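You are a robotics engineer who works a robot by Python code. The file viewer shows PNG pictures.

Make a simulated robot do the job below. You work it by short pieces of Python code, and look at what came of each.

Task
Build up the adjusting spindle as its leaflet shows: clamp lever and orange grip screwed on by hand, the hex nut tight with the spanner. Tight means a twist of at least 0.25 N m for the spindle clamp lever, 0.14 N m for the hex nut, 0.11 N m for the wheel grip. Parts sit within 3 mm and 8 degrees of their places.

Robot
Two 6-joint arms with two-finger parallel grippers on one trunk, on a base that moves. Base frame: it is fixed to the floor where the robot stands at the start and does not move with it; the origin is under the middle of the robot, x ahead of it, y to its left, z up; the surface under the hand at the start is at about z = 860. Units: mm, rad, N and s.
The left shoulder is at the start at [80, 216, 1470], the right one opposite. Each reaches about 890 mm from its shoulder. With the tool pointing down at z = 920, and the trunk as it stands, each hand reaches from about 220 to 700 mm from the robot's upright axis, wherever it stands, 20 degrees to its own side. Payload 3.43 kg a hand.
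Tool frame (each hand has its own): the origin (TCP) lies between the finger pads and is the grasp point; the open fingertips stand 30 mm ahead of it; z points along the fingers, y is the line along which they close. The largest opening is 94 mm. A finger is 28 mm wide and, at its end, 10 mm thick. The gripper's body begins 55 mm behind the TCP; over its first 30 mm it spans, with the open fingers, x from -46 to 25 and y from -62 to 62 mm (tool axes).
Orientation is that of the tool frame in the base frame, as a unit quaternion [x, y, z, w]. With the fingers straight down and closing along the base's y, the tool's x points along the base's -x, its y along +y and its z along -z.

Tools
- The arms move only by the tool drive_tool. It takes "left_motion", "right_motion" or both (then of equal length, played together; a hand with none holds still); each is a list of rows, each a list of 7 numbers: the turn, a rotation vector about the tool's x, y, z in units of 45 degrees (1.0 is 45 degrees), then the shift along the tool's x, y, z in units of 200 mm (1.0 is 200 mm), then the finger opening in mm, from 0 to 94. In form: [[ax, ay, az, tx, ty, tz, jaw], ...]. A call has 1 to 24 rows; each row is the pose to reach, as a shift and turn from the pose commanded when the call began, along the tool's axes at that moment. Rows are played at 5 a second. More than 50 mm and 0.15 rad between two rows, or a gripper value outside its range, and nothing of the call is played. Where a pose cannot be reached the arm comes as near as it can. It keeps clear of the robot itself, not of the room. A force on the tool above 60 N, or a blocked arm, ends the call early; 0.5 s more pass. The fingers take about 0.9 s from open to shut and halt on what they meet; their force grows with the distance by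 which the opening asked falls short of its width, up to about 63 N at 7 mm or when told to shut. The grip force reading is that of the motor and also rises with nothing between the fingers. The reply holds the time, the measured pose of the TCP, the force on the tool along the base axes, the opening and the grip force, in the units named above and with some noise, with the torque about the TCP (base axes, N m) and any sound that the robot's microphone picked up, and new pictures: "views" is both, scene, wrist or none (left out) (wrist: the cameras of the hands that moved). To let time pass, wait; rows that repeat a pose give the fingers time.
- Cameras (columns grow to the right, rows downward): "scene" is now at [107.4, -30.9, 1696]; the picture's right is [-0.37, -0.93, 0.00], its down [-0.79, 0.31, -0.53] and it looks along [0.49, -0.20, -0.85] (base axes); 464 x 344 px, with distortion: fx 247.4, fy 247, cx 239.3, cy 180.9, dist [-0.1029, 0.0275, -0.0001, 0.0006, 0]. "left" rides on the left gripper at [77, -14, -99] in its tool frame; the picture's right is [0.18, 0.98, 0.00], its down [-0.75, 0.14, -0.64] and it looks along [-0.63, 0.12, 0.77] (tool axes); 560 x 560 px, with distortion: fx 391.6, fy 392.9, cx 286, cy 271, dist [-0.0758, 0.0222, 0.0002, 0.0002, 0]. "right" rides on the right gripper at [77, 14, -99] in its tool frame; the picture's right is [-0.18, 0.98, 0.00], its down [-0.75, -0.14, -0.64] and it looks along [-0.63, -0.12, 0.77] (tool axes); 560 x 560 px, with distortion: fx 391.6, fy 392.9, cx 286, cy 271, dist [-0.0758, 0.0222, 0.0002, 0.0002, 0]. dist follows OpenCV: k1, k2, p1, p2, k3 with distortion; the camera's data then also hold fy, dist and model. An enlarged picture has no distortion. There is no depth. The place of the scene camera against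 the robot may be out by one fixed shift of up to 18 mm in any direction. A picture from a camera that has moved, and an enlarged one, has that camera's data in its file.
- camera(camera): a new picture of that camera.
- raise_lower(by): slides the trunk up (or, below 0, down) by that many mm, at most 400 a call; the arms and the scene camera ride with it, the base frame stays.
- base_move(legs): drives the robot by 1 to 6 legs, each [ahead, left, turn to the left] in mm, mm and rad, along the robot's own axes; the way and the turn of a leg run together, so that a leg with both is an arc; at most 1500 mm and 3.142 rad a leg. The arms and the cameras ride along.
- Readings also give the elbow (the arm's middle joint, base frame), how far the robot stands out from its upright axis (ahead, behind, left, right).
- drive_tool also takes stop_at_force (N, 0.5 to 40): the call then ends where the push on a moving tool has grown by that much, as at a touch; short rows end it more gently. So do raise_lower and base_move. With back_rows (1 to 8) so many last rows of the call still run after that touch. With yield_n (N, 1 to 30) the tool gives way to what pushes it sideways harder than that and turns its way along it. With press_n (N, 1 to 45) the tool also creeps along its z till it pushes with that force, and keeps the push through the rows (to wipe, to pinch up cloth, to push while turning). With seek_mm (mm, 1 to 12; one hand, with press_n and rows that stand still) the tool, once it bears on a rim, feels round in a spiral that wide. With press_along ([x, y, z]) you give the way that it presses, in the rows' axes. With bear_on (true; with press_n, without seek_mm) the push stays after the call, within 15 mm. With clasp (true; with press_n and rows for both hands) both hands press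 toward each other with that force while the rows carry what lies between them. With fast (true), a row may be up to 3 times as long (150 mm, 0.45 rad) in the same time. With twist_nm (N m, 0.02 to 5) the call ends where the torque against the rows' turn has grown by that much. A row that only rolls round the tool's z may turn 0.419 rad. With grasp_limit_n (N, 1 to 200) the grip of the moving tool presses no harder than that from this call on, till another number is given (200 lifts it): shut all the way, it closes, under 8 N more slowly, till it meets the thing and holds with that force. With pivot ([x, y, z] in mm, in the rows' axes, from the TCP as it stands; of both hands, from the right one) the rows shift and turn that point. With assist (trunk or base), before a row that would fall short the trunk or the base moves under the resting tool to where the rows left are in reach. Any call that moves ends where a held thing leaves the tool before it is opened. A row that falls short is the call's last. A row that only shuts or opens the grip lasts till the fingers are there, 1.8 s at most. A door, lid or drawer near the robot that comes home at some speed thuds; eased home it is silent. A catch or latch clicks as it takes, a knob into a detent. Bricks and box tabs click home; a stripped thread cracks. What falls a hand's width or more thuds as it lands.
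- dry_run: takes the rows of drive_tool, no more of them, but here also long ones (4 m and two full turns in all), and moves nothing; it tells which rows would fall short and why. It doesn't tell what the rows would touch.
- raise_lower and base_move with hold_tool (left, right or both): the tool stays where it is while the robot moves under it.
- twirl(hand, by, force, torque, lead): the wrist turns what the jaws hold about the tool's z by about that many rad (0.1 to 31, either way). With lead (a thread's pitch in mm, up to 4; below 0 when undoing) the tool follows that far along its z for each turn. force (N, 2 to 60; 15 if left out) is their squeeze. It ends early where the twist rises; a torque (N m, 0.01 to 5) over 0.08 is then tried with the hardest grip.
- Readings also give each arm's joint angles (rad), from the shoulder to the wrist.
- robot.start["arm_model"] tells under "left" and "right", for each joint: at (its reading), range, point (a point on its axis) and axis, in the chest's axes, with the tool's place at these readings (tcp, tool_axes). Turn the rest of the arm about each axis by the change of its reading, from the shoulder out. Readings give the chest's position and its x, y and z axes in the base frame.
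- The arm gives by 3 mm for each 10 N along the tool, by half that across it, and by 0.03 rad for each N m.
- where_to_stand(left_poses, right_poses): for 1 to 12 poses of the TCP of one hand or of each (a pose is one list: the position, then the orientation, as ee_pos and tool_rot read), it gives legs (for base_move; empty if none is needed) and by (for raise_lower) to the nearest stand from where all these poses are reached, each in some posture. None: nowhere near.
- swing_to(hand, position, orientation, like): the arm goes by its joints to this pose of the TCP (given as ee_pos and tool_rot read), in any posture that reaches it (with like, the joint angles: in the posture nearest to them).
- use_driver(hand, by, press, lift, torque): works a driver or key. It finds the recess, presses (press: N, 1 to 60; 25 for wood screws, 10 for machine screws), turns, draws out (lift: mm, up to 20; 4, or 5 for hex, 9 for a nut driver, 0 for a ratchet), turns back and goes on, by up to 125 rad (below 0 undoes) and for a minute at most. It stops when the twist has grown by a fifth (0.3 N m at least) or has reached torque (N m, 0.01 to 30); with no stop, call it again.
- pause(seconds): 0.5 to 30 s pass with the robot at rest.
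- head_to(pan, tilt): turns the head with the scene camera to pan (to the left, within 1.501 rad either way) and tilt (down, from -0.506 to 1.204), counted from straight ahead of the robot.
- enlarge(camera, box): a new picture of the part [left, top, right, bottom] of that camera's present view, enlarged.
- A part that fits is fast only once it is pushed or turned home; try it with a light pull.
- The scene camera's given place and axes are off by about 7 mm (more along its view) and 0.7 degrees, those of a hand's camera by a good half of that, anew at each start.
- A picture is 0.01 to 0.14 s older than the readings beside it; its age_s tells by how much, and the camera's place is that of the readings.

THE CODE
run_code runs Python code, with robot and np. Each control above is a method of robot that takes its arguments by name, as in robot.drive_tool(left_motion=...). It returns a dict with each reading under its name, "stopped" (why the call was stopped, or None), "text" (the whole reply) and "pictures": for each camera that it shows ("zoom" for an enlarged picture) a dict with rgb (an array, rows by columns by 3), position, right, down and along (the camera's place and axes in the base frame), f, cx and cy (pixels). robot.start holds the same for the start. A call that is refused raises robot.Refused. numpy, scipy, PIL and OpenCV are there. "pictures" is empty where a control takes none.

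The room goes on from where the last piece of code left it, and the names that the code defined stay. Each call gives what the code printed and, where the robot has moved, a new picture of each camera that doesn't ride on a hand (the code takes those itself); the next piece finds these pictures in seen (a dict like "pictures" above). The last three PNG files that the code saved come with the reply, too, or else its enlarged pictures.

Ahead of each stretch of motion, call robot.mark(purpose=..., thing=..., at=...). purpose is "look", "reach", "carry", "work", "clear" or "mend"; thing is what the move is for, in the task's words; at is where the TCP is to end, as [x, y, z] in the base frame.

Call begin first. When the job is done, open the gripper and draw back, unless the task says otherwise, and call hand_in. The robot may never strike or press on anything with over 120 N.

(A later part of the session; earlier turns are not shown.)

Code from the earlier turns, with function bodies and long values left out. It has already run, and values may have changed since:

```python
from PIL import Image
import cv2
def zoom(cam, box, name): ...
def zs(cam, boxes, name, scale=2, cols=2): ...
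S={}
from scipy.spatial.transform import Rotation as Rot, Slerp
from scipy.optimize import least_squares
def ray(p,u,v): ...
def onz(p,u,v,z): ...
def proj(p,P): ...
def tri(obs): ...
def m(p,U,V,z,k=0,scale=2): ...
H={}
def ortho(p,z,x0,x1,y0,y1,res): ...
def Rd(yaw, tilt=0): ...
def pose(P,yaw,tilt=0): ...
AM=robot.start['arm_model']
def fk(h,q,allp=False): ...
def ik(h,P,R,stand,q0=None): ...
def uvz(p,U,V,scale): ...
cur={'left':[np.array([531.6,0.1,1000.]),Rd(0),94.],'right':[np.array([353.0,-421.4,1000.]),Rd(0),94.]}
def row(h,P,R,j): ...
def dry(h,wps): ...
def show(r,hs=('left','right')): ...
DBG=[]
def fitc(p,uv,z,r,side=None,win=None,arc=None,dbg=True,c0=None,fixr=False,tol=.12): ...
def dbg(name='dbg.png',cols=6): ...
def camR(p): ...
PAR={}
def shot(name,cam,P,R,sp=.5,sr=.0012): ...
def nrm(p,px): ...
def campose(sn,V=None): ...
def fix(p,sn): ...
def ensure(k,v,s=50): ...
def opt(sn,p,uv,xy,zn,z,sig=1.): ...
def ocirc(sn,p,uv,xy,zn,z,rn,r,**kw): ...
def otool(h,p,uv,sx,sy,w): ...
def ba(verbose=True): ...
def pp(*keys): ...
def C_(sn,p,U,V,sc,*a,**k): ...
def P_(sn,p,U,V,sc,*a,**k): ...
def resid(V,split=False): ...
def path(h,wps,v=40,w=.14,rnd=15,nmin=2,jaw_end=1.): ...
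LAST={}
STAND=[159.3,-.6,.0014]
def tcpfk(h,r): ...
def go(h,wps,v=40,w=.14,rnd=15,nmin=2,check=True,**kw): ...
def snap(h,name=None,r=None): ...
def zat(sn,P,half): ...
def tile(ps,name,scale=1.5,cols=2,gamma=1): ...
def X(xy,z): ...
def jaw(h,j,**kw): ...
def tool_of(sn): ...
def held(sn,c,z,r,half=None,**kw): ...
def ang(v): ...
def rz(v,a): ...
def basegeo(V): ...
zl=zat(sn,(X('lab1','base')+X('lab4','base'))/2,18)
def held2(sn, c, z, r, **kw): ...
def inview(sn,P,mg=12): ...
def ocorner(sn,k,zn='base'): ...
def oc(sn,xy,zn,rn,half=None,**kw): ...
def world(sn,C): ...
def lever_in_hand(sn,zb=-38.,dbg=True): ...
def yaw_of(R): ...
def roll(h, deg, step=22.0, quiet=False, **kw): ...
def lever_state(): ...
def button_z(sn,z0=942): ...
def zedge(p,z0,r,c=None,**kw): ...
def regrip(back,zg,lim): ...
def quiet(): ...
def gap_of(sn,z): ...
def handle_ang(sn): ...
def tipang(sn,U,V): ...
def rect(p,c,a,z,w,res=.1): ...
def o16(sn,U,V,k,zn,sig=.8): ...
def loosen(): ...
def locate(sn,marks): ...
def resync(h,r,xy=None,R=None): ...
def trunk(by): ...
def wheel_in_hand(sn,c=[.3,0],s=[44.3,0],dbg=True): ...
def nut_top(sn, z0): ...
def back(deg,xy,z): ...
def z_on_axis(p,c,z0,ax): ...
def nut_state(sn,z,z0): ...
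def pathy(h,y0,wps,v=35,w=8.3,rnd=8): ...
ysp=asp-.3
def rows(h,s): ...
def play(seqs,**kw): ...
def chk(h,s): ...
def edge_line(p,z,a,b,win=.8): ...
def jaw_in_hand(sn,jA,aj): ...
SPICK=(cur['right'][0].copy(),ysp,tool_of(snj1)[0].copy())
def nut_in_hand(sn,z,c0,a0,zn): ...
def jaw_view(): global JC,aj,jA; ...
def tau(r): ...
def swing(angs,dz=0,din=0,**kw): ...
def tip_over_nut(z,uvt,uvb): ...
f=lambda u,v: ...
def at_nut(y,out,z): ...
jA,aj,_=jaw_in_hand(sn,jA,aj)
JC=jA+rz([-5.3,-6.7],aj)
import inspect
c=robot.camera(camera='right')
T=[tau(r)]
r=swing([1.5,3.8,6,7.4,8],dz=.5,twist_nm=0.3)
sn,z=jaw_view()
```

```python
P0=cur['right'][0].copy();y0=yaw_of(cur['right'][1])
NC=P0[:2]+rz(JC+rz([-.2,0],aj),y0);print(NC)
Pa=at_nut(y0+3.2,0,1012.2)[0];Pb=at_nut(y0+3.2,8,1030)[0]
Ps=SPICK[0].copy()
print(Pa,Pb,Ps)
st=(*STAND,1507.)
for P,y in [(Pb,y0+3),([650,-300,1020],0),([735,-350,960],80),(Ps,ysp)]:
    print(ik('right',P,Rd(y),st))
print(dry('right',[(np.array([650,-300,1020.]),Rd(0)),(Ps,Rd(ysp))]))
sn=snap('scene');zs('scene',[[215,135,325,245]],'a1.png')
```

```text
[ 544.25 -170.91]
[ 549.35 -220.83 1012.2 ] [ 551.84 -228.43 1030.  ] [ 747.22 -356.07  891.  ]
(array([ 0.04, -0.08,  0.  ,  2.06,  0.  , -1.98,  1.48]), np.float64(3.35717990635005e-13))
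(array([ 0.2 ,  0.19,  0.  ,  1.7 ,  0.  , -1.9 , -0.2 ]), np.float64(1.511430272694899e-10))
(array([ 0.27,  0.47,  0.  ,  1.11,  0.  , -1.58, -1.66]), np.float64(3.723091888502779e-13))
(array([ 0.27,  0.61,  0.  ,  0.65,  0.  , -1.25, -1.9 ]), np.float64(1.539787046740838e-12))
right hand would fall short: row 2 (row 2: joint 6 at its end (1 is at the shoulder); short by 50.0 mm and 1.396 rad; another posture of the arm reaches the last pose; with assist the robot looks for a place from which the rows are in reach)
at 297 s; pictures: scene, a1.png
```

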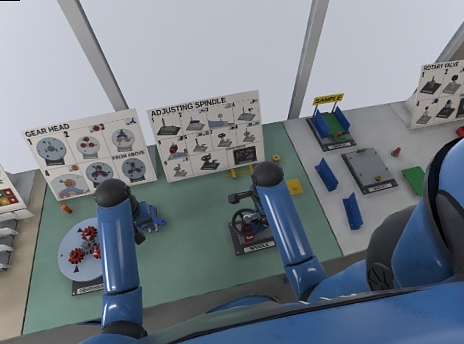

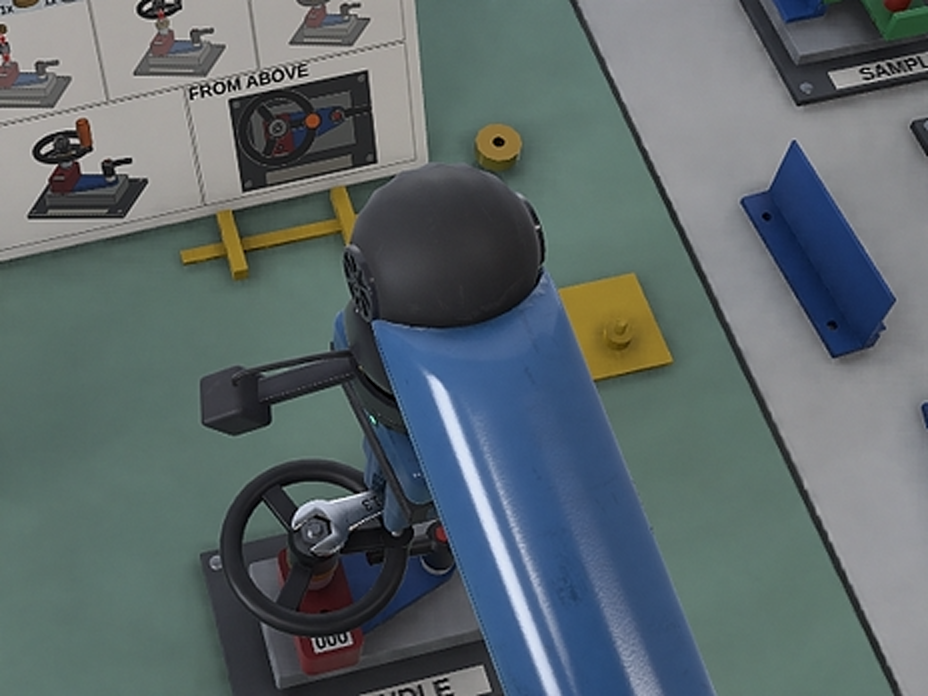

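```python
print(list(S.keys()))
Image.fromarray(robot.start['pictures']['scene']['rgb']).resize((1392,1032),Image.LANCZOS).save('a1.png')
s=pathy('right',y0,[(Pa,y0+3.2,0),(Pb,y0+3.2,0),([680,-310,1015],25,0),([745,-355,935],ysp-3,0),(Ps+[0,0,7],ysp,0)],v=22,w=8.3,rnd=3)
print(len(s))
for P,R,j in s: print(P,round(yaw_of(R),1))
chk('right',s)
```

```text
['tray', 'base', 'plate', 'spanner', 'grip', 'ring', 'counter', 'x', 'floor1', 'floor2', 'full', 'full1', 'base1', 'tray1', 'cnt1', 'wheel1', 'wheel2']
27
[ 549.29 -221.52 1013.68] -87.5
[ 552.51 -228.63 1029.21] -86.5
[ 561.86 -234.81 1028.83] -78.4
[ 571.1  -240.69 1027.75] -70.3
[ 580.34 -246.57 1026.66] -62.2
[ 589.59 -252.46 1025.58] -54.1
[ 598.83 -258.34 1024.5 ] -46.0
[ 608.07 -264.22 1023.42] -37.9
[ 617.32 -270.11 1022.34] -29.9
[ 626.56 -275.99 1021.25] -21.8
[ 635.8  -281.87 1020.17] -13.7
[ 645.05 -287.75 1019.09] -5.6
[ 654.29 -293.64 1018.01] 2.5
[ 663.53 -299.52 1016.93] 10.6
[ 672.78 -305.4  1015.85] 18.7
[ 681.76 -311.22 1012.8 ] 26.8
[ 689.83 -316.81 1002.9 ] 34.9
[ 697.9  -322.39  992.97] 42.9
[ 705.97 -327.98  983.04] 51.0
[ 714.04 -333.57  973.1 ] 59.1
[ 722.11 -339.15  963.17] 67.2
[ 730.18 -344.74  953.24] 75.3
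[ 738.25 -350.33  943.31] 83.4
[ 745.27 -355.13  930.09] 90.5
[ 746.37 -355.66  912.26] 92.0
[ 747.01 -355.97  901.57] 92.9
[ 747.22 -356.07  898.  ] 93.2
at 297 s; pictures: scene, a1.png
```

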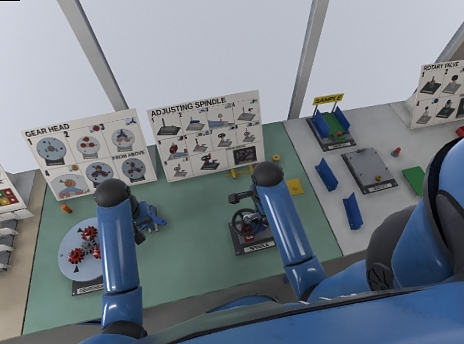

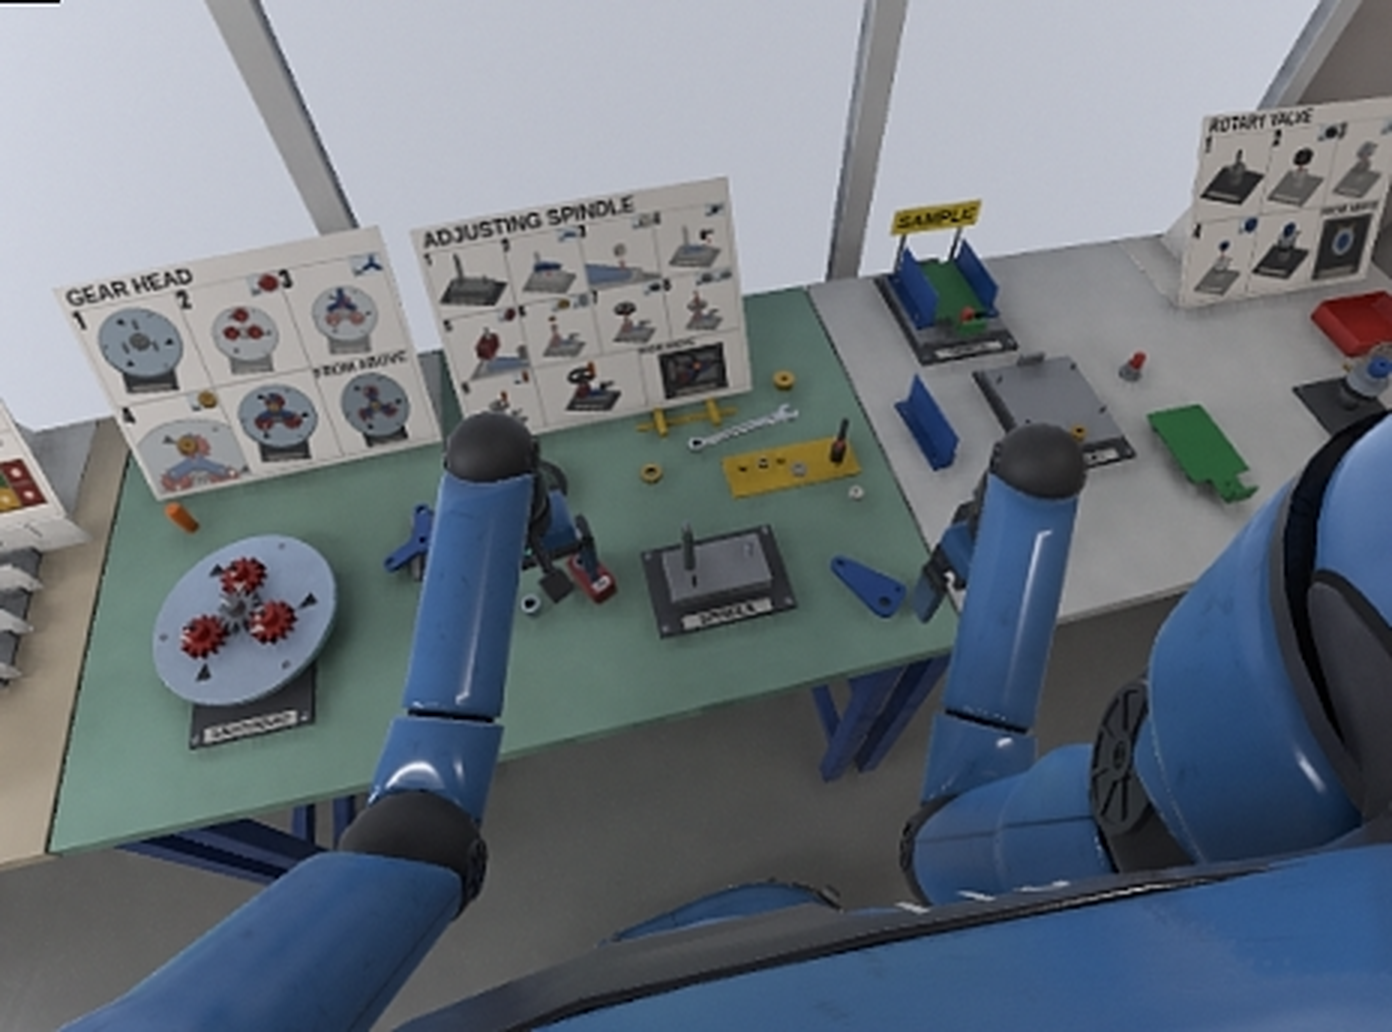

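```python
robot.mark(purpose='carry',thing='spanner',at=[float(v) for v in Ps])
Pq=at_nut(y0+2.6,0,1012.0)[0]
s2=[(Pq,Rd(y0+2.6),0.),(at_nut(y0+3.2,2.5,1018)[0],Rd(y0+3.2),0.)]+s[1:]
chk('right',s2)
r=play({'right':s2})
sn=snap('right');Image.fromarray(H[sn]['rgb']).save('a2.png')
```

```text
t 303.8 stopped: None
  right [747.1, -354.1, 897.9] rpy [-0.24  0.25 93.4 ] F [-0.9, 0.1, -0.5] M [-0.01, -0.01, -0.04] w 13.5 g 50.5 q [0.269, 0.583, 0.0, 0.71, -0.002, -1.29, -1.897]
  {"right joints allow a turn about the tool's z of": [4.887, -1.047], 'chest position': [159.0, 0.6, 1508.1], 'right_cmd': array([ 747.22, -356.07,  898.  ])}
  fk [ 746.87 -355.57  897.48]
at 304 s; pictures: scene, a2.png
```

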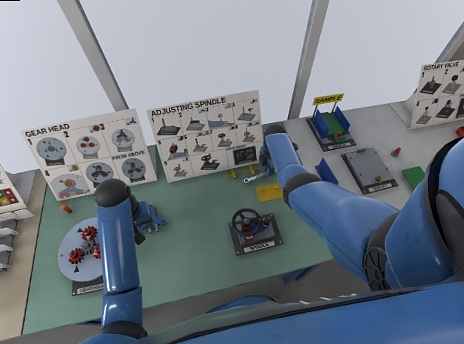

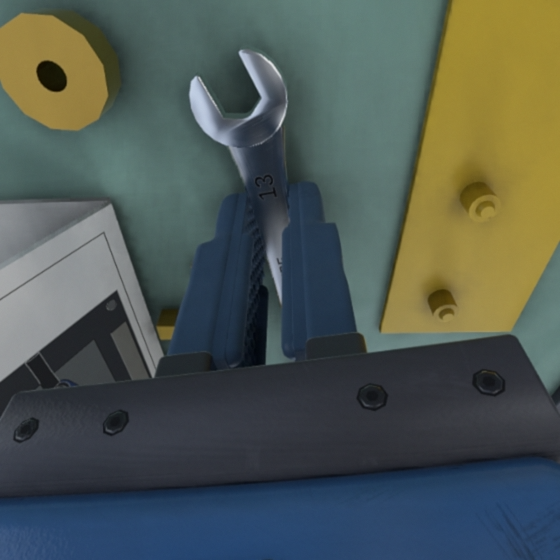

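```python
R_=cur['right'][1]
r=play({'right':[(Ps+[.6,-.2,dz],R_,0.) for dz in (4,1.5,0.3,-.4)]},stop_at_force=4)
sn=snap('right');Image.fromarray(H[sn]['rgb']).save('a2.png')
for k in ('floor1','floor2'):
    print(k,S[k]['position'],S[k]['along'])
Image.fromarray(np.hstack([np.array(Image.fromarray(S[k]['rgb']).resize((900,675))) for k in ('floor1','floor2')])).save('a1.png')
```

```text
t 304.9 stopped: None
  right [747.7, -354.1, 889.5] rpy [-0.24  0.09 93.4 ] F [0.1, -0.7, -0.6] M [0.01, 0.01, -0.02] w 13.5 g 50.5 q [0.269, 0.602, 0.0, 0.653, -0.002, -1.25, -1.895]
  {"right joints allow a turn about the tool's z of": [4.887, -1.047], 'chest position': [158.8, 0.7, 1508.1], 'right_cmd': array([ 747.82, -356.27,  890.6 ])}
  fk [ 747.7  -355.8   890.78]
floor1 [ 107.4  -30.9 1696. ] [ 0.49 -0.2  -0.85]
floor2 [ 107.4  -30.9 1696. ] [ 0.49 -0.2  -0.85]
at 305 s; pictures: scene, a2.png, a1.png
```

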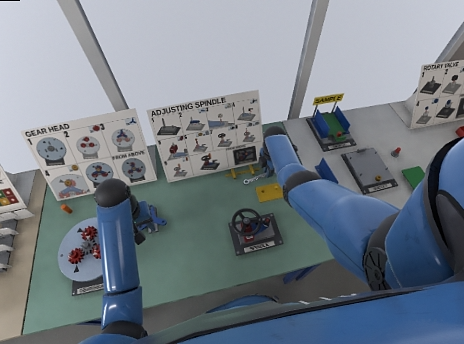

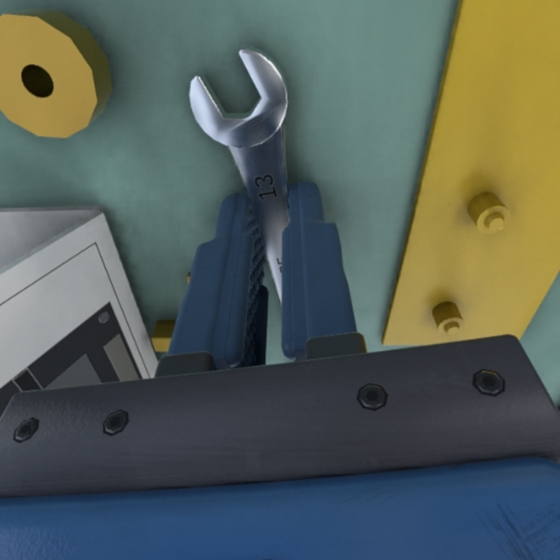

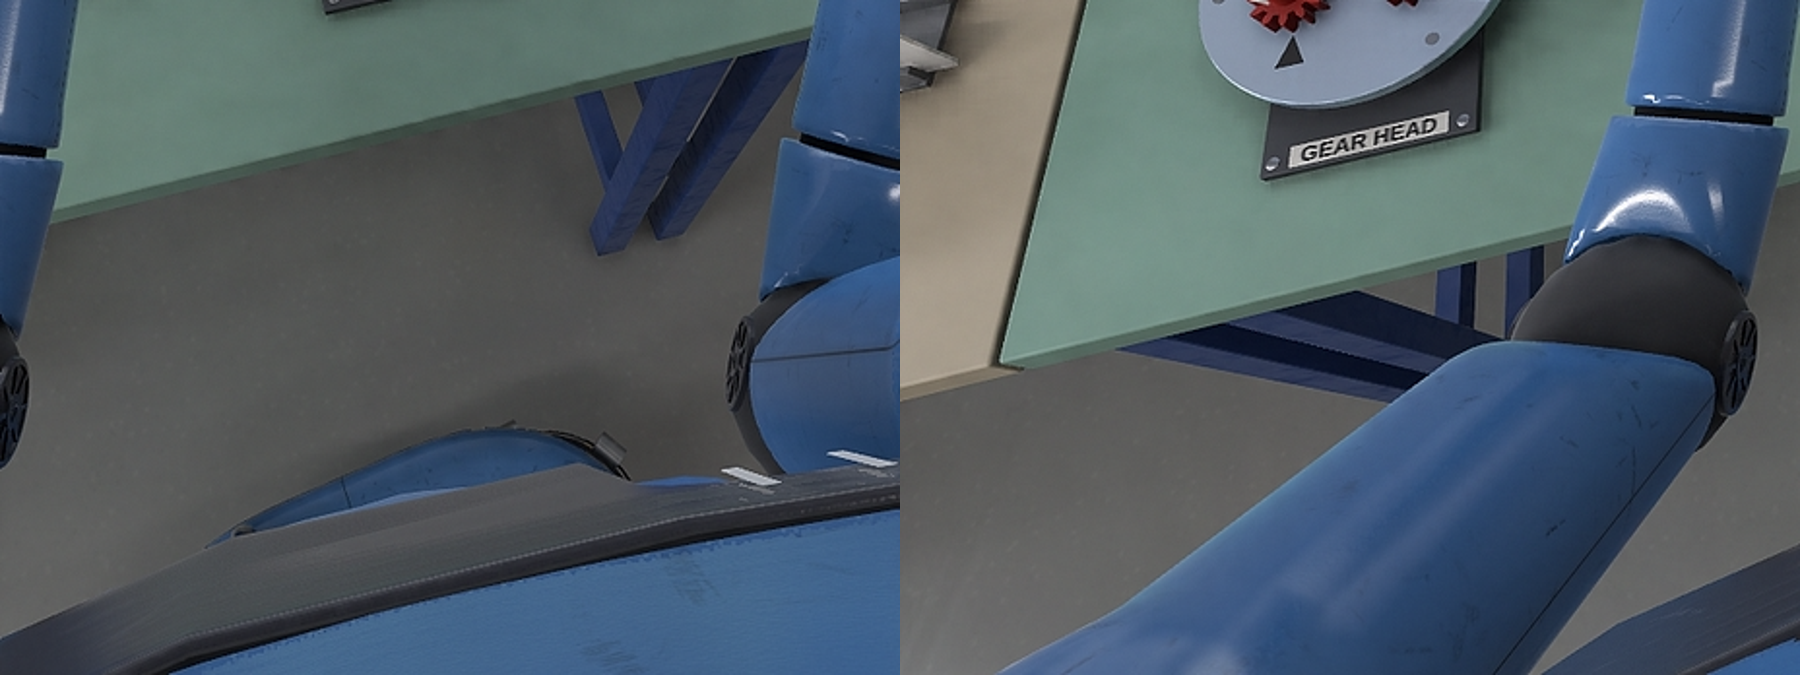

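```python
robot.mark(purpose='clear',thing='spanner',at=[585,-425,1035])
r=jaw('right',27)
sn=snap('right');Image.fromarray(H[sn]['rgb']).save('a2.png')
P=cur['right'][0]
s=pathy('right',ysp,[(P+[-2,0,45],ysp,27),([690,-385,1000],80,27),([585,-425,1035],60,27)],v=38,rnd=14)
chk('right',s);r=play({'right':s})
sn=snap('scene');zs('scene',[[215,135,325,265],[40,185,95,235]],'a1.png')
```

```text
t 305.8 stopped: None
  right [747.7, -354.0, 889.1] rpy [-0.08  0.08 93.32] F [0.3, -0.7, 0.6] M [0.03, 0.0, -0.01] w 26.9 g 0.1 q [0.269, 0.607, 0.0, 0.639, 0.0, -1.248, -1.895]
  {'left_mean force': [0.03, -0.3, 0.1], 'right_mean force': [0.06, 0.14, 0.08], "right joints allow a turn about the tool's z of": [4.887, -1.047], 'chest position': [158.5, 0.8, 1508.1], 'right_cmd': array([ 747.82, -356.27,  890.6 ])}
  fk [ 746.58 -355.09  889.35]
t 308.0 stopped: None
  right [586.5, -423.6, 1034.8] rpy [ 0.1  -0.06 60.41] F [0.0, 0.1, -0.5] M [0.01, 0.0, 0.02] w 26.9 g 0.0 q [0.543, 0.164, 0.0, 1.789, 0.002, -1.955, -1.592]
  {"right joints allow a turn about the tool's z of": [4.538, -1.396], 'chest position': [158.8, 0.7, 1508.1], 'right_cmd': array([ 585., -425., 1035.])}
  fk [ 585.55 -423.83 1034.92]
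at 308 s; pictures: scene, a2.png, a1.png
```

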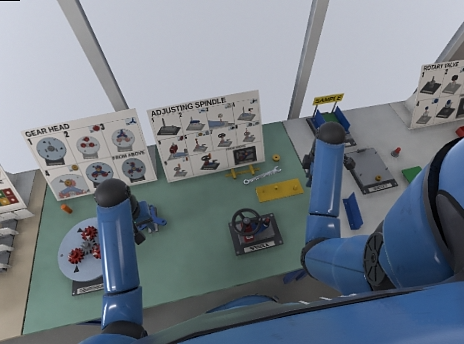

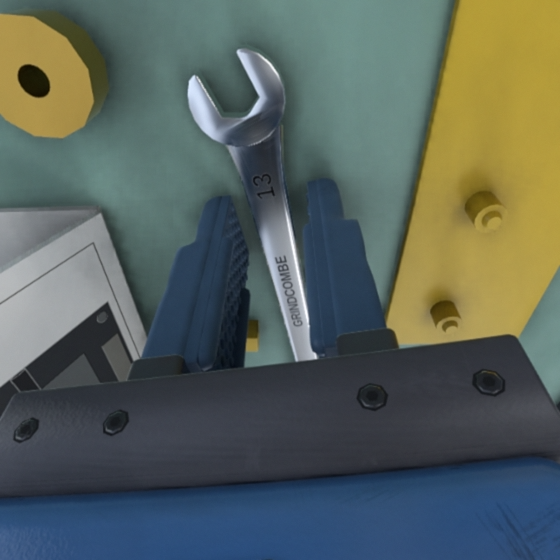

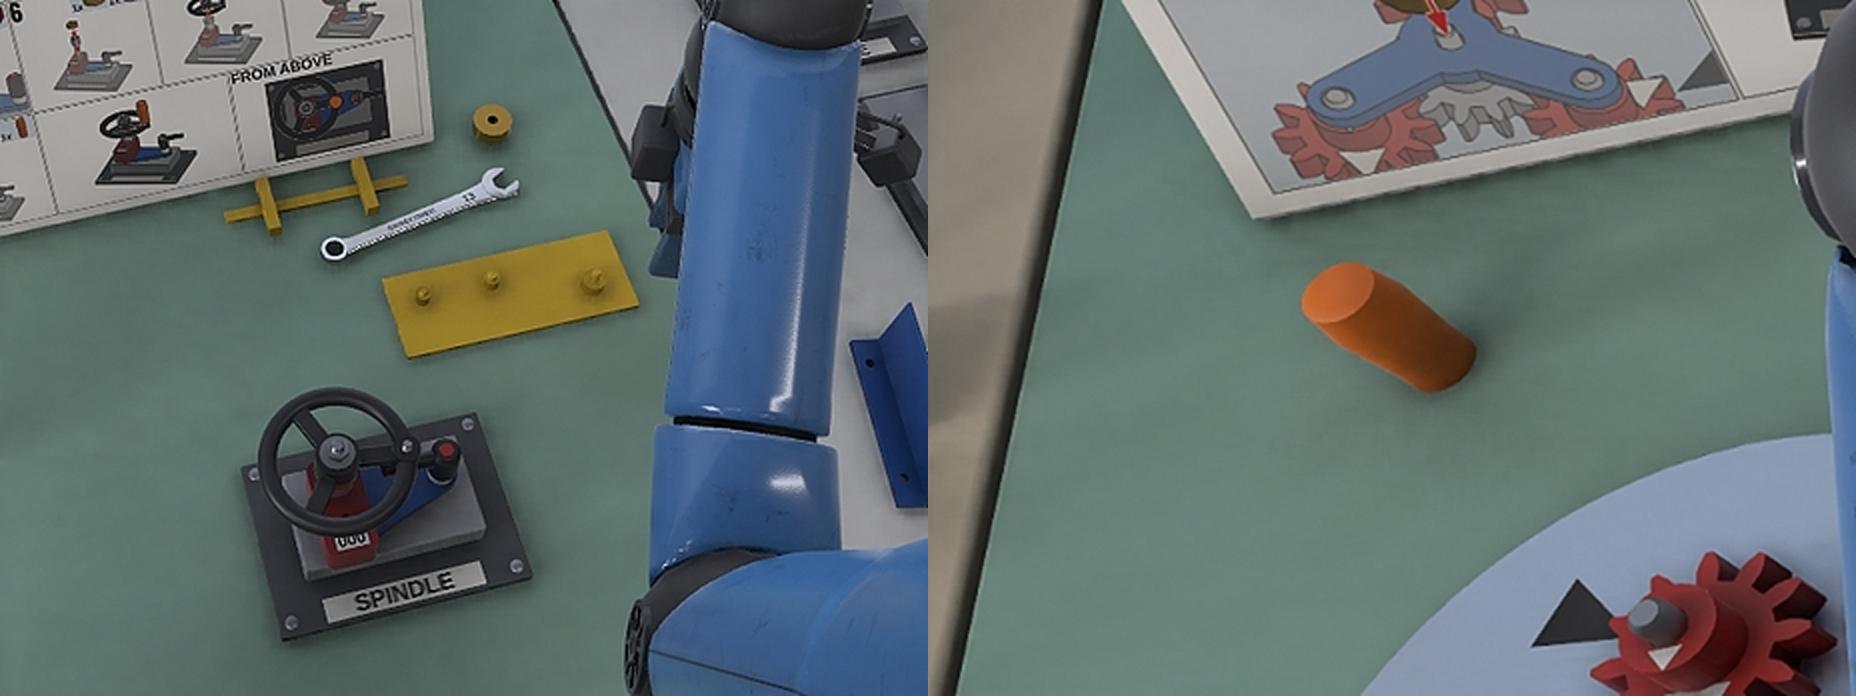

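```python
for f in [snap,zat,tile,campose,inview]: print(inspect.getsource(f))
sS=snap('scene');sL=snap('left');print(sS,sL)
G0=np.array([880,458,882.])
zg=zat(sS,G0,45);print(zg['rgb'].shape)
z9=robot.enlarge(camera='scene',box=[155,150,195,185])['pictures']['zoom']
tile([zg,z9],'a1.png',2,.8)
zl=robot.enlarge(camera='scene',box=[15,100,175,220])['pictures']['zoom']
tile([zl,H[sL]],'a2.png',1.7,.9)
print(inview(sL,G0))
```

```text
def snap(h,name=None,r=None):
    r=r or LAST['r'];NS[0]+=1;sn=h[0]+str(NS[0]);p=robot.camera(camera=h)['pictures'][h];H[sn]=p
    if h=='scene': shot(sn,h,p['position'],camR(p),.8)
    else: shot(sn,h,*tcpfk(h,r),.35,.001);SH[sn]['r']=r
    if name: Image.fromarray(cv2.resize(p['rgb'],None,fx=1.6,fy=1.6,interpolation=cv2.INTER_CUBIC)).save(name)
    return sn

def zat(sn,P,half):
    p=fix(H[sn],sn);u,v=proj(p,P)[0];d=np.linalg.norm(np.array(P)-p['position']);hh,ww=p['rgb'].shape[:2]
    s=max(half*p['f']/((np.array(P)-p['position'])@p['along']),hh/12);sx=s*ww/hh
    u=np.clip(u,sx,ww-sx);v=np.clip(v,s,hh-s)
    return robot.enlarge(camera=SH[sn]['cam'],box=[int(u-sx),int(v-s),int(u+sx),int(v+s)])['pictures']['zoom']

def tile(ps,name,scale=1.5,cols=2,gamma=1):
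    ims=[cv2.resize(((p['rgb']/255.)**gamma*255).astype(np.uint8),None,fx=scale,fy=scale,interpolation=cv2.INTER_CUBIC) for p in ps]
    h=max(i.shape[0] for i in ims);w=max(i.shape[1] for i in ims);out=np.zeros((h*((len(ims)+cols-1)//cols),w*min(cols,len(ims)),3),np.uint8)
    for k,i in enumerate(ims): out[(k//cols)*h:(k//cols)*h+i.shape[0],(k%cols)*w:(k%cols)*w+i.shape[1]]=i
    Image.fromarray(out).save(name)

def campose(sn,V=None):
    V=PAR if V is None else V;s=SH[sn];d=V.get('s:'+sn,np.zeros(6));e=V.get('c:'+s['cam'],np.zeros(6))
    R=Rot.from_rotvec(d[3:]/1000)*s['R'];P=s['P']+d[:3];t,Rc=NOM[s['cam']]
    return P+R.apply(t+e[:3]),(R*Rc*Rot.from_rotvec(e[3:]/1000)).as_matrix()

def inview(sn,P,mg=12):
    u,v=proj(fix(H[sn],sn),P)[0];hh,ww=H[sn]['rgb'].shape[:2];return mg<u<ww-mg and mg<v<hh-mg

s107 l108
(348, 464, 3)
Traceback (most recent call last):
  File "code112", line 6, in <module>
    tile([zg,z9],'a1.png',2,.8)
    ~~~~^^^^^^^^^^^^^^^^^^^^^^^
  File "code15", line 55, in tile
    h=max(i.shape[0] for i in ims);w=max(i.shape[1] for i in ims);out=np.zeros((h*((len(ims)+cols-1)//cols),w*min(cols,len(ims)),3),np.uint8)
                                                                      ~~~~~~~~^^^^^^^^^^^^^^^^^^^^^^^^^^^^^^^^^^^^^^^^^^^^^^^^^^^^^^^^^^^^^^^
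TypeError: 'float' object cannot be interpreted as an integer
at 308 s; pictures: 792_zoom.png, 793_zoom.png
```

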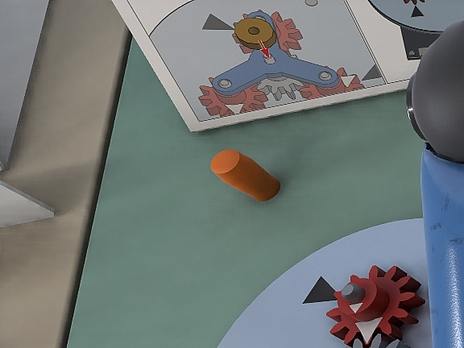

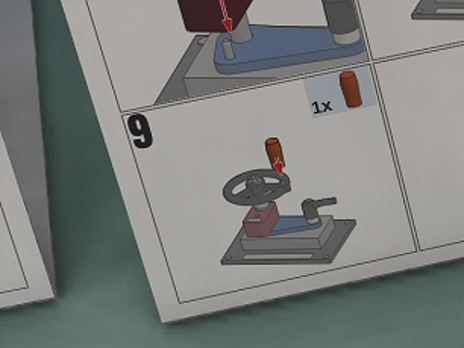

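```python
zl=robot.enlarge(camera='scene',box=[15,100,175,220])['pictures']['zoom']
tile([zg,zl],'a1.png',scale=2,gamma=.85)
tile([H[sL]],'a2.png',scale=1.7,gamma=.9)
pg=fix(zg,sS);p0=fix(S['grip'],'s0')
def omask(p):
    a=p['rgb'].astype(float);return (a[...,0]-a[...,1])/(a.sum(2)+20)
from scipy.ndimage import label
def outline(p,thr=.1):
    o=cv2.resize(omask(p).astype(np.float32),None,fx=4,fy=4,interpolation=cv2.INTER_CUBIC)
    return o
def gout(p,P,thr=.1):
    o=outline(p);L,n=label(o>thr);u,v=(proj(p,P)[0]+.5)*4-.5;M=(L==L[int(v),int(u)]).astype(np.uint8)
    c=max(cv2.findContours(M,cv2.RETR_EXTERNAL,cv2.CHAIN_APPROX_NONE)[0],key=len)[:,0,:]
    return (c[::max(1,len(c)//120)]+.5)/4-.5
def gmodel(x,y,z0,h,r0,r1,r2,f):
    t=np.linspace(0,2*np.pi,60,endpoint=False)
    return np.vstack([np.c_[x+r*np.cos(t),y+r*np.sin(t),np.full(60,z0+z)] for r,z in((r0,0),(r1,f*h),(r2,h))])
def gres(p,E,M):
    q=proj(p,M).astype(np.float64);from scipy.spatial import ConvexHull
    eq=ConvexHull(q).equations;return (E@eq[:,:2].T+eq[:,2]).max(1)
E1=gout(pg,onz(pg,248,178,880));
print(onz(pg,267,188,859.8))
for p,E in((pg,E1),):
    s=least_squares(lambda x:np.r_[gres(p,E,gmodel(x[0],x[1],859.8,*x[2:])),(x[-1]-.6)*5],[885,460,45,8,10,9,.6]);print(s.x,np.std(s.fun))
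print('leaflet corner',onz(pg,192,132,859.8),onz(pg,400,90,859.8))
```

```text
[876.11 454.51 859.8 ]
[875.02 454.82  48.59   8.88  10.6    9.34   0.72] 0.18762028373749698
leaflet corner [946.16 506.6  859.8 ] [926.35 357.76 859.8 ]
at 308 s; pictures: a1.png, a2.png
```

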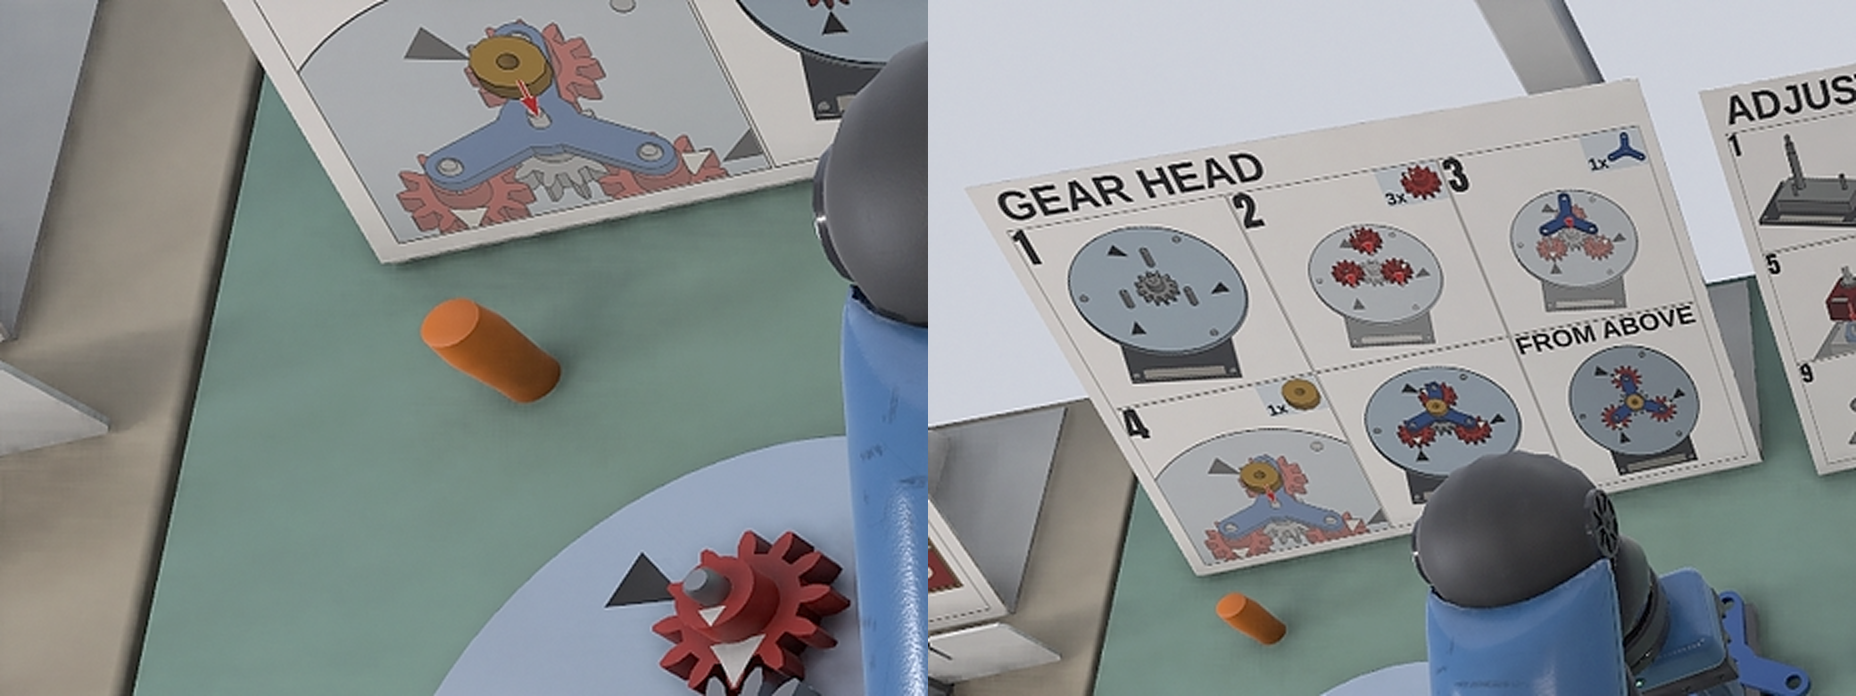

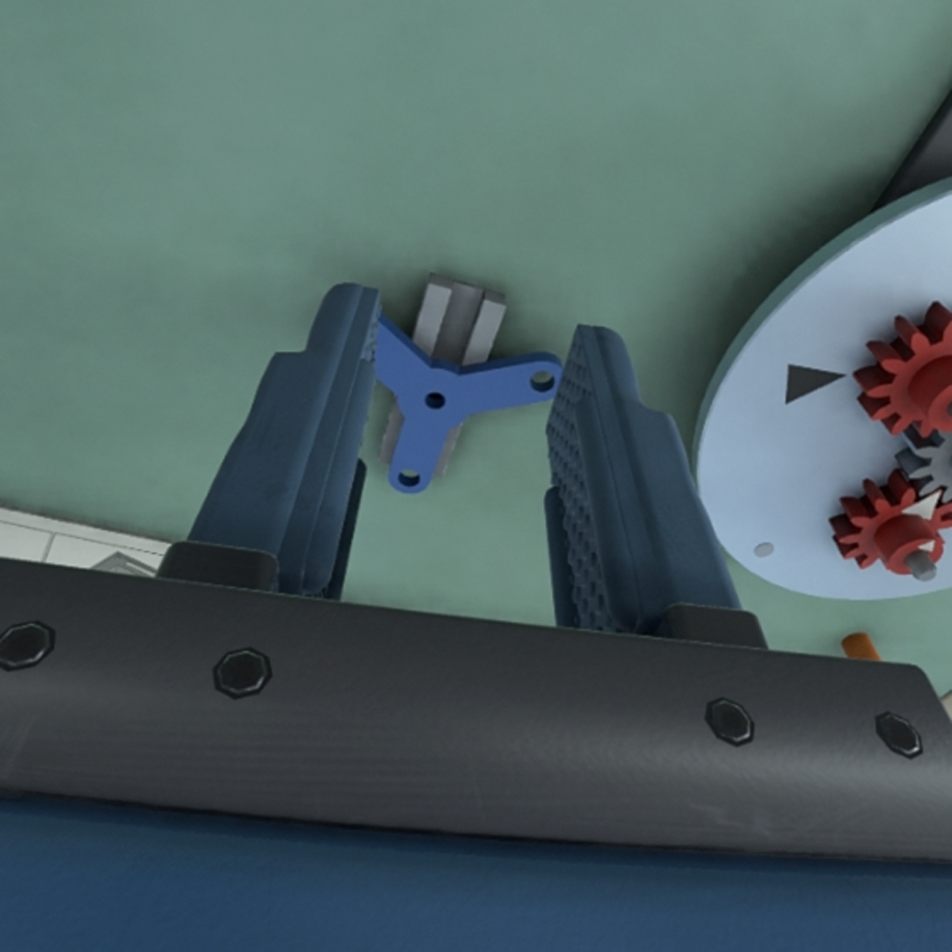

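```python
pl=fix(zl,sS)
BL=onz(pl,135.5,287,859.8);BR=onz(pl,416,231,859.8);e=(BL-BR)/np.linalg.norm(BL-BR)
for B,uv in((BL,(20,93)),(BR,(354.5,40))):
    o,d=ray(pl,*uv);T=o+d*((B-o)@e)/(d@e);print(B,T,np.degrees(np.arctan2(np.linalg.norm((T-B)[:2]),(T-B)[2])))
G=np.array([875,454.8]);print(np.array(AM['left']['range']))
for st in [(165,150,-27,1507),(165,150,-27,1467),(170,170,-25,1507),(170,170,-25,1477),(175,200,-25,1507),(175,160,-20,1467)]:
    stn=(st[0],st[1],np.radians(st[2]),st[3]);print(st)
    for P,y in [([*G,898],-7.5),([*G,980],-7.5),([700,120,1020],-30),([537.5,-214.2,1030],-60),([537.5,-214.2,1010],-60)]:
        print('   ',P,*ik('left',P,Rd(y),stn))
print(robot.where_to_stand(left_poses=[[*map(float,G),898.,*map(float,Rd(-7.5).as_quat())],[537.5,-214.2,1012,*map(float,Rd(-60).as_quat())]])['text'])
```

```text
[947.49 505.81 859.8 ] [1097.82  485.38 1121.83] 30.07044713129479
[890.84  88.91 859.8 ] [1042.35   68.32 1119.49] 30.488919366283447
[[-1.87  1.87]
 [-1.15  2.16]
 [ 0.    0.  ]
 [ 0.03  2.57]
 [-2.86  2.86]
 [-2.01  2.01]
 [-3.    3.  ]]
(165, 150, -27, 1507)
    [np.float64(875.0), np.float64(454.8), 898] [ 0.74  0.84  0.    0.22 -0.   -1.05 -0.4 ] 6.56512681032668
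    [np.float64(875.0), np.float64(454.8), 980] [ 0.74  0.64  0.    0.88 -0.   -1.52 -0.4 ] 3.309307318557925e-13
    [700, 120, 1020] [ 0.    0.17  0.    1.73 -0.   -1.9  -0.05] 1.2848322962527397e-13
    [537.5, -214.2, 1030] [-0.73  0.61  0.    1.08  0.   -1.7   0.15] 2.1190058499574995e-12
    [537.5, -214.2, 1010] [-0.73  0.62  0.    1.02  0.   -1.63  0.15] 2.6143273765600684e-13
(165, 150, -27, 1467)
    [np.float64(875.0), np.float64(454.8), 898] [ 0.74  0.7   0.    0.64 -0.   -1.34 -0.4 ] 3.4375817929653513e-13
    [np.float64(875.0), np.float64(454.8), 980] [ 0.74  0.62  0.    1.03 -0.   -1.66 -0.4 ] 1.1070569456337191e-13
    [700, 120, 1020] [ 0.    0.2   0.    1.82 -0.   -2.01 -0.05] 3.8791113545619336
    [537.5, -214.2, 1030] [-0.73  0.62  0.    1.19  0.   -1.81  0.15] 1.3857823673399737e-13
    [537.5, -214.2, 1010] [-0.73  0.62  0.    1.14  0.   -1.76  0.15] 1.2423270975133772e-11
(170, 170, -25, 1507)
    [np.float64(875.0), np.float64(454.8), 898] [ 0.66  0.84  0.    0.22 -0.   -1.05 -0.35] 2.4926502567689206
    [np.float64(875.0), np.float64(454.8), 980] [ 0.66  0.61  0.    0.92 -0.   -1.54 -0.35] 1.7318800090635228e-13
    [700, 120, 1020] [-0.09  0.21  0.    1.69 -0.   -1.89  0.  ] 3.6210423311046744e-11
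    [537.5, -214.2, 1030] [-0.78  0.71  0.    0.91  0.   -1.62  0.17] 2.9482406020640933e-13
    [537.5, -214.2, 1010] [-0.78  0.72  0.    0.83  0.   -1.55  0.17] 6.860195824865918e-13
(170, 170, -25, 1477)
    [np.float64(875.0), np.float64(454.8), 898] [ 0.66  0.68  0.    0.63 -0.   -1.31 -0.35] 1.9508755142462894e-12
    [np.float64(875.0), np.float64(454.8), 980] [ 0.66  0.6   0.    1.04 -0.   -1.64 -0.35] 1.338164031501551e-13
    [700, 120, 1020] [-0.09  0.23  0.    1.75 -0.   -1.98  0.  ] 2.013789090382033e-11
    [537.5, -214.2, 1030] [-0.78  0.71  0.    1.01  0.   -1.72  0.17] 3.545591248994061e-13
    [537.5, -214.2, 1010] [-0.78  0.71  0.    0.95  0.   -1.65  0.17] 3.986102652474844e-13
(175, 200, -25, 1507)
    [np.float64(875.0), np.float64(454.8), 898] [ 0.61  0.71  0.    0.48 -0.   -1.19 -0.3 ] 3.3162622465993523e-13
    [np.float64(875.0), np.float64(454.8), 980] [ 0.61  0.57  0.    1.   -0.   -1.57 -0.3 ] 2.6990778346951717e-13
    [700, 120, 1020] [-0.15  0.24  0.    1.64 -0.   -1.88  0.07] 3.4758038471775397e-13
    [537.5, -214.2, 1030] [-0.8   0.84  0.    0.66  0.   -1.5   0.19] 1.8559923934295558e-13
    [537.5, -214.2, 1010] [-0.8   0.88  0.    0.53  0.   -1.4   0.19] 7.908470744175314e-14
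(175, 160, -20, 1467)
    [np.float64(875.0), np.float64(454.8), 898] [ 0.56  0.72  0.    0.6  -0.   -1.32 -0.34] 4.729947954442535e-13
    [np.float64(875.0), np.float64(454.8), 980] [ 0.56  0.63  0.    1.01 -0.   -1.65 -0.34] 2.1734859894858264e-13
    [700, 120, 1020] [-0.17  0.26  0.    1.74 -0.   -2.   -0.  ] 2.98088603866995e-13
    [537.5, -214.2, 1030] [-0.85  0.73  0.    0.99  0.   -1.72  0.15] 2.8457973594419296e-13
    [537.5, -214.2, 1010] [-0.85  0.73  0.    0.93  0.   -1.66  0.15] 3.431963865963278e-13
legs: [[75.0, 150.0, 0.0], [0.0, 0.0, -0.524]]
by: -100.0
at 308 s; pictures: scene
```

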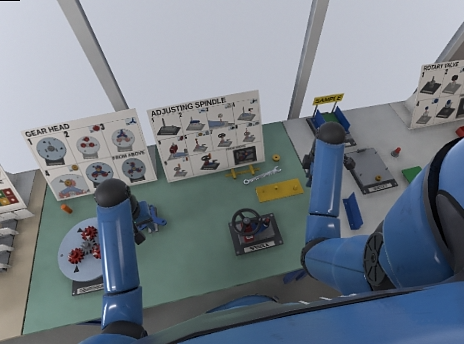

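```python
print('gear pin',tri([(pg,350,289),(fix(H[sL],sL),925/1.7,570/1.7)]))
th=np.radians(-27)-STAND[2];d=rz(np.array([180,150])-STAND[:2],-np.degrees(th/2+STAND[2]))/(np.sin(th/2)/(th/2));print(d,th)
robot.mark(purpose='reach',thing='orange wheel grip',at=[875,455,898])
OLD=list(STAND)
r=robot.base_move(legs=[[float(d[0]),float(d[1]),float(th)]]);LAST['r']=r;print(r['text'])
```

```text
gear pin (array([725.1 , 362.56, 937.51]), [1.05, 1.05])
[-15.06 152.7 ] -0.472638898038469
time_s: 309.9
left_ee_pos: [652.7, 66.0, 1032.6]
left_tool_rot: [0.235, 0.972, 0.0, 0.002]
left_contact_force: [0.7, -0.5, -0.2]
left_moment: [-0.02, 0.0, -0.03]
left_width: 39.8
left_grip_force: 0.0
left_joint angles: [-0.195, 0.115, 0.0, 1.841, 0.0, -1.955, 0.19]
left_elbow: [408.2, 257.6, 1154.9]
right_ee_pos: [367.0, -423.0, 1032.6]
right_tool_rot: [-0.287, 0.958, 0.002, 0.0]
right_contact_force: [-0.6, -0.3, 0.2]
right_moment: [0.03, -0.02, 0.03]
right_width: 26.9
right_grip_force: 0.2
right_joint angles: [0.541, 0.166, 0.0, 1.787, 0.002, -1.955, -1.593]
right_elbow: [209.0, -159.6, 1156.1]
trunk travel left (down, up): [-839.0, 1.0]
robot x, y, heading: [179.8, 149.3, -0.477]
stands out: [506.0, 378.0, 365.0, 512.0]
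chest position: [177.5, 147.0, 1507.3]
chest axes: [[0.8918, -0.4525, -0.0004], [0.4525, 0.8918, 0.0021], [-0.0006, -0.002, 1.0]]
head pan, tilt: [-0.38, 1.009]
at 310 s; pictures: scene
```

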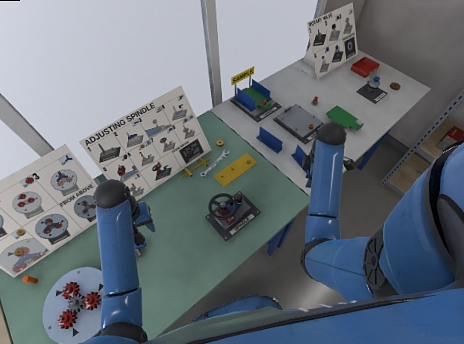

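```python
r=robot.raise_lower(by=-35);LAST['r']=r;print(r['text'])
cp=r['chest position'];ax=r['chest axes'][0]
STAND[:]=[cp[0]+.0,cp[1]-1.2,float(np.arctan2(ax[1],ax[0]))]
Ro=Rot.from_euler('z',OLD[2]);Rn=Rot.from_euler('z',STAND[2])
for h in cur:
    cur[h][0]=(Rn*Ro.inv()).apply(cur[h][0]-[OLD[0],OLD[1],0])+[STAND[0],STAND[1],-35];cur[h][1]=Rn*Ro.inv()*cur[h][1]
    print(h,cur[h][0],yaw_of(cur[h][1]),tcpfk(h,r)[0],yaw_of(tcpfk(h,r)[1]))
sS2=snap('scene');zg2=zat(sS2,[*G,882],45);pg2=fix(zg2,sS2)
E2=gout(pg2,[*G,885])
s=least_squares(lambda x:np.r_[gres(pg2,E2,gmodel(x[0],x[1],859.8,*x[2:])),(x[-1]-.6)*5],[*G,48,8,10,9,.6]);print(s.x,np.std(s.fun))
zw=zat(sS2,X('gs','gs'),60);print(proj(fix(zw,sS2),[X('gs','gs'),X('spin','spintop')])*2)
tile([zg2,zw],'a1.png',scale=2,gamma=.85)
```

```text
time_s: 311.0
left_ee_pos: [652.1, 66.5, 997.5]
left_tool_rot: [0.235, 0.972, -0.001, 0.001]
left_contact_force: [0.0, 0.6, -0.8]
left_moment: [-0.01, 0.01, -0.03]
left_width: 39.8
left_grip_force: 0.1
left_joint angles: [-0.195, 0.117, 0.0, 1.841, 0.0, -1.957, 0.19]
left_elbow: [411.0, 255.8, 1116.4]
right_ee_pos: [367.8, -420.2, 1000.1]
right_tool_rot: [-0.287, 0.958, 0.001, 0.0]
right_contact_force: [0.8, -0.4, 0.0]
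right_moment: [0.0, -0.03, -0.01]
right_width: 26.9
right_grip_force: 0.1
right_joint angles: [0.543, 0.166, 0.0, 1.789, 0.0, -1.957, -1.593]
right_elbow: [203.5, -161.0, 1123.0]
trunk travel left (down, up): [-804.0, 36.0]
robot x, y, heading: [179.9, 149.6, -0.477]
stands out: [506.0, 378.0, 364.0, 510.0]
chest position: [179.5, 151.0, 1472.3]
chest axes: [[0.8921, -0.4517, 0.0002], [0.4517, 0.8921, -0.0002], [0.0, 0.0003, 1.0]]
head pan, tilt: [-0.38, 1.009]
left [653.91  66.46 996.  ] -26.93482955852271 [653.27  67.57 997.3 ] -27.134721807328397
right [ 366.78 -421.39 1000.  ] 33.06517044147729 [ 367.76 -421.25 1000.73] 33.30618682331366
[873.32 457.57  48.57   8.93  10.6    9.43   0.72] 0.22320259421815253
[[471.17 349.2 ]
 [345.42 424.31]]
at 311 s; pictures: scene, a1.png
```

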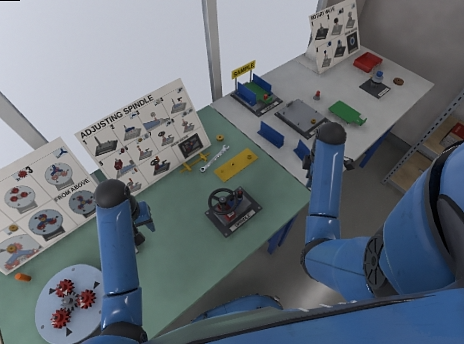

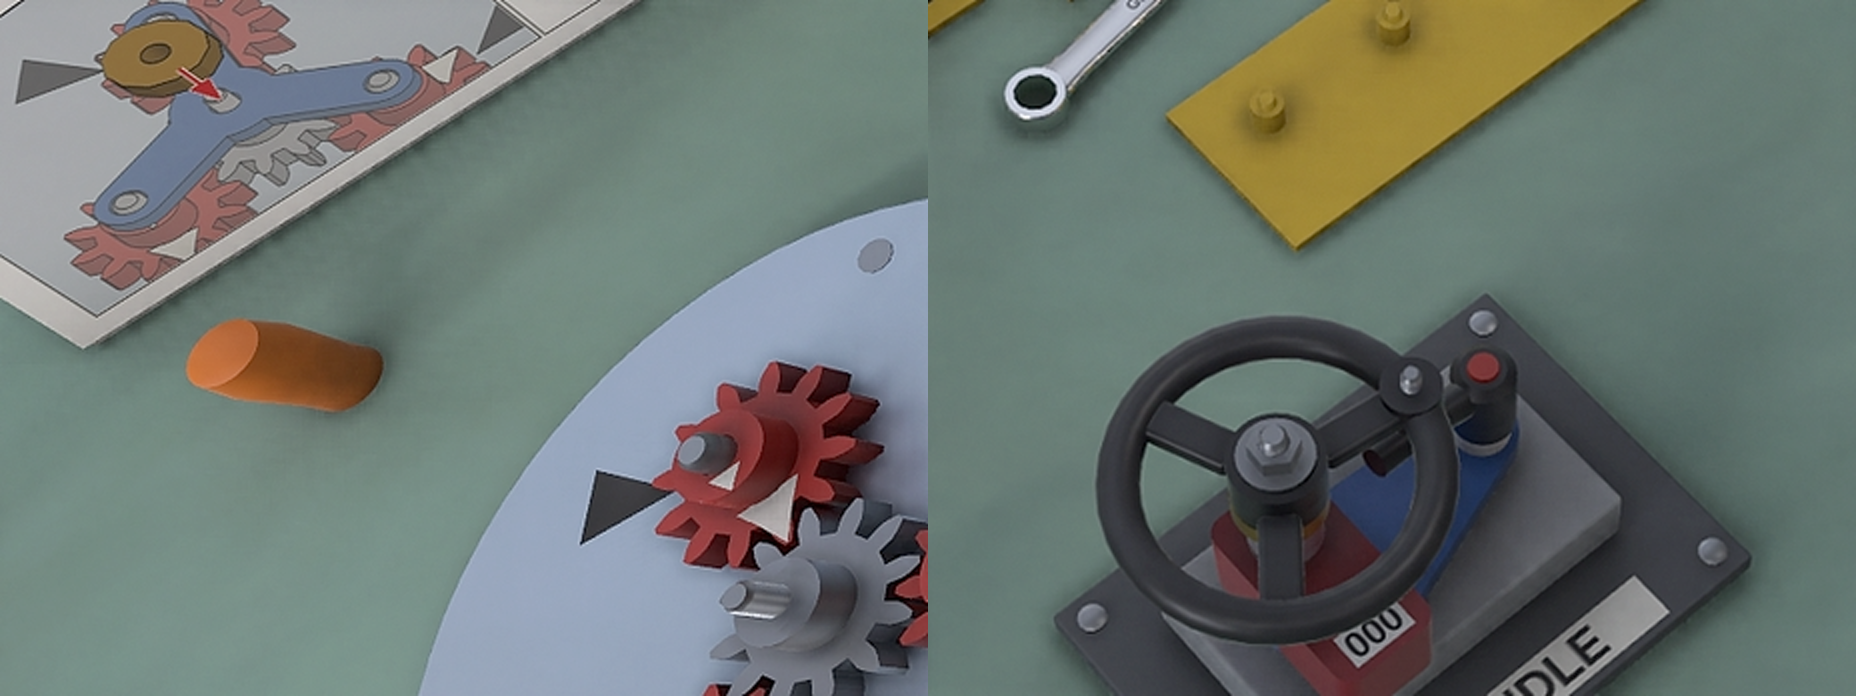

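```python
zw2=zat(sS2,(X('gs','gs')+X('spin','spintop'))/2,20);pw=fix(zw2,sS2)
DBG.clear()
c1,r1,_=fitc(pw,None,988.8,PAR['r:tip'][0],c0=onz(fix(zw,sS2),345/2,434/2,988.8),win=.9)
c2,r2,_=fitc(pw,None,979.7,2.0,c0=onz(fix(zw,sS2),483/2,373/2,979.7),win=.8)
c3,r3,_=fitc(pw,None,972.7,9.0,c0=c2,win=1.2,arc=[(70,290)])
c4,r4,_=fitc(pw,None,PAR['z:btn'][0],PAR['r:button'][0],c0=onz(fix(zw,sS2),555/2,367/2,938),win=1.2,arc=[(70,290)])
print(c1,r1,c2,r2,c3,r3,c4,r4);print(ang(c2-c1),ang(c3-c1),ang(c4-c1),np.linalg.norm(c2-c1),np.linalg.norm(c4-c1))
sR=snap('right');print(inview(sR,X('gs','gs')))
zr=zat(sR,X('gs','gs'),60)
zf=robot.enlarge(camera='scene',box=[170,128,208,162])['pictures']['zoom']
tile([zw2,zf],'a1.png',scale=2.1,gamma=.7)
tile([H[sR],zr],'a2.png',scale=1.7,gamma=.8)
dbg()
```

```text
[ 541.67 -168.17] 2.8130783873845693 [ 530.49 -210.86] 2.0114973113827763 [ 530.46 -210.57] 8.98515357673578 [ 532.02 -242.79] 4.556075537144502
-104.67887546503218 -104.80407074246078 -97.36609816209481 44.13544811067689 75.24166000139712
True
at 311 s; pictures: a1.png, a2.png, dbg.png
```

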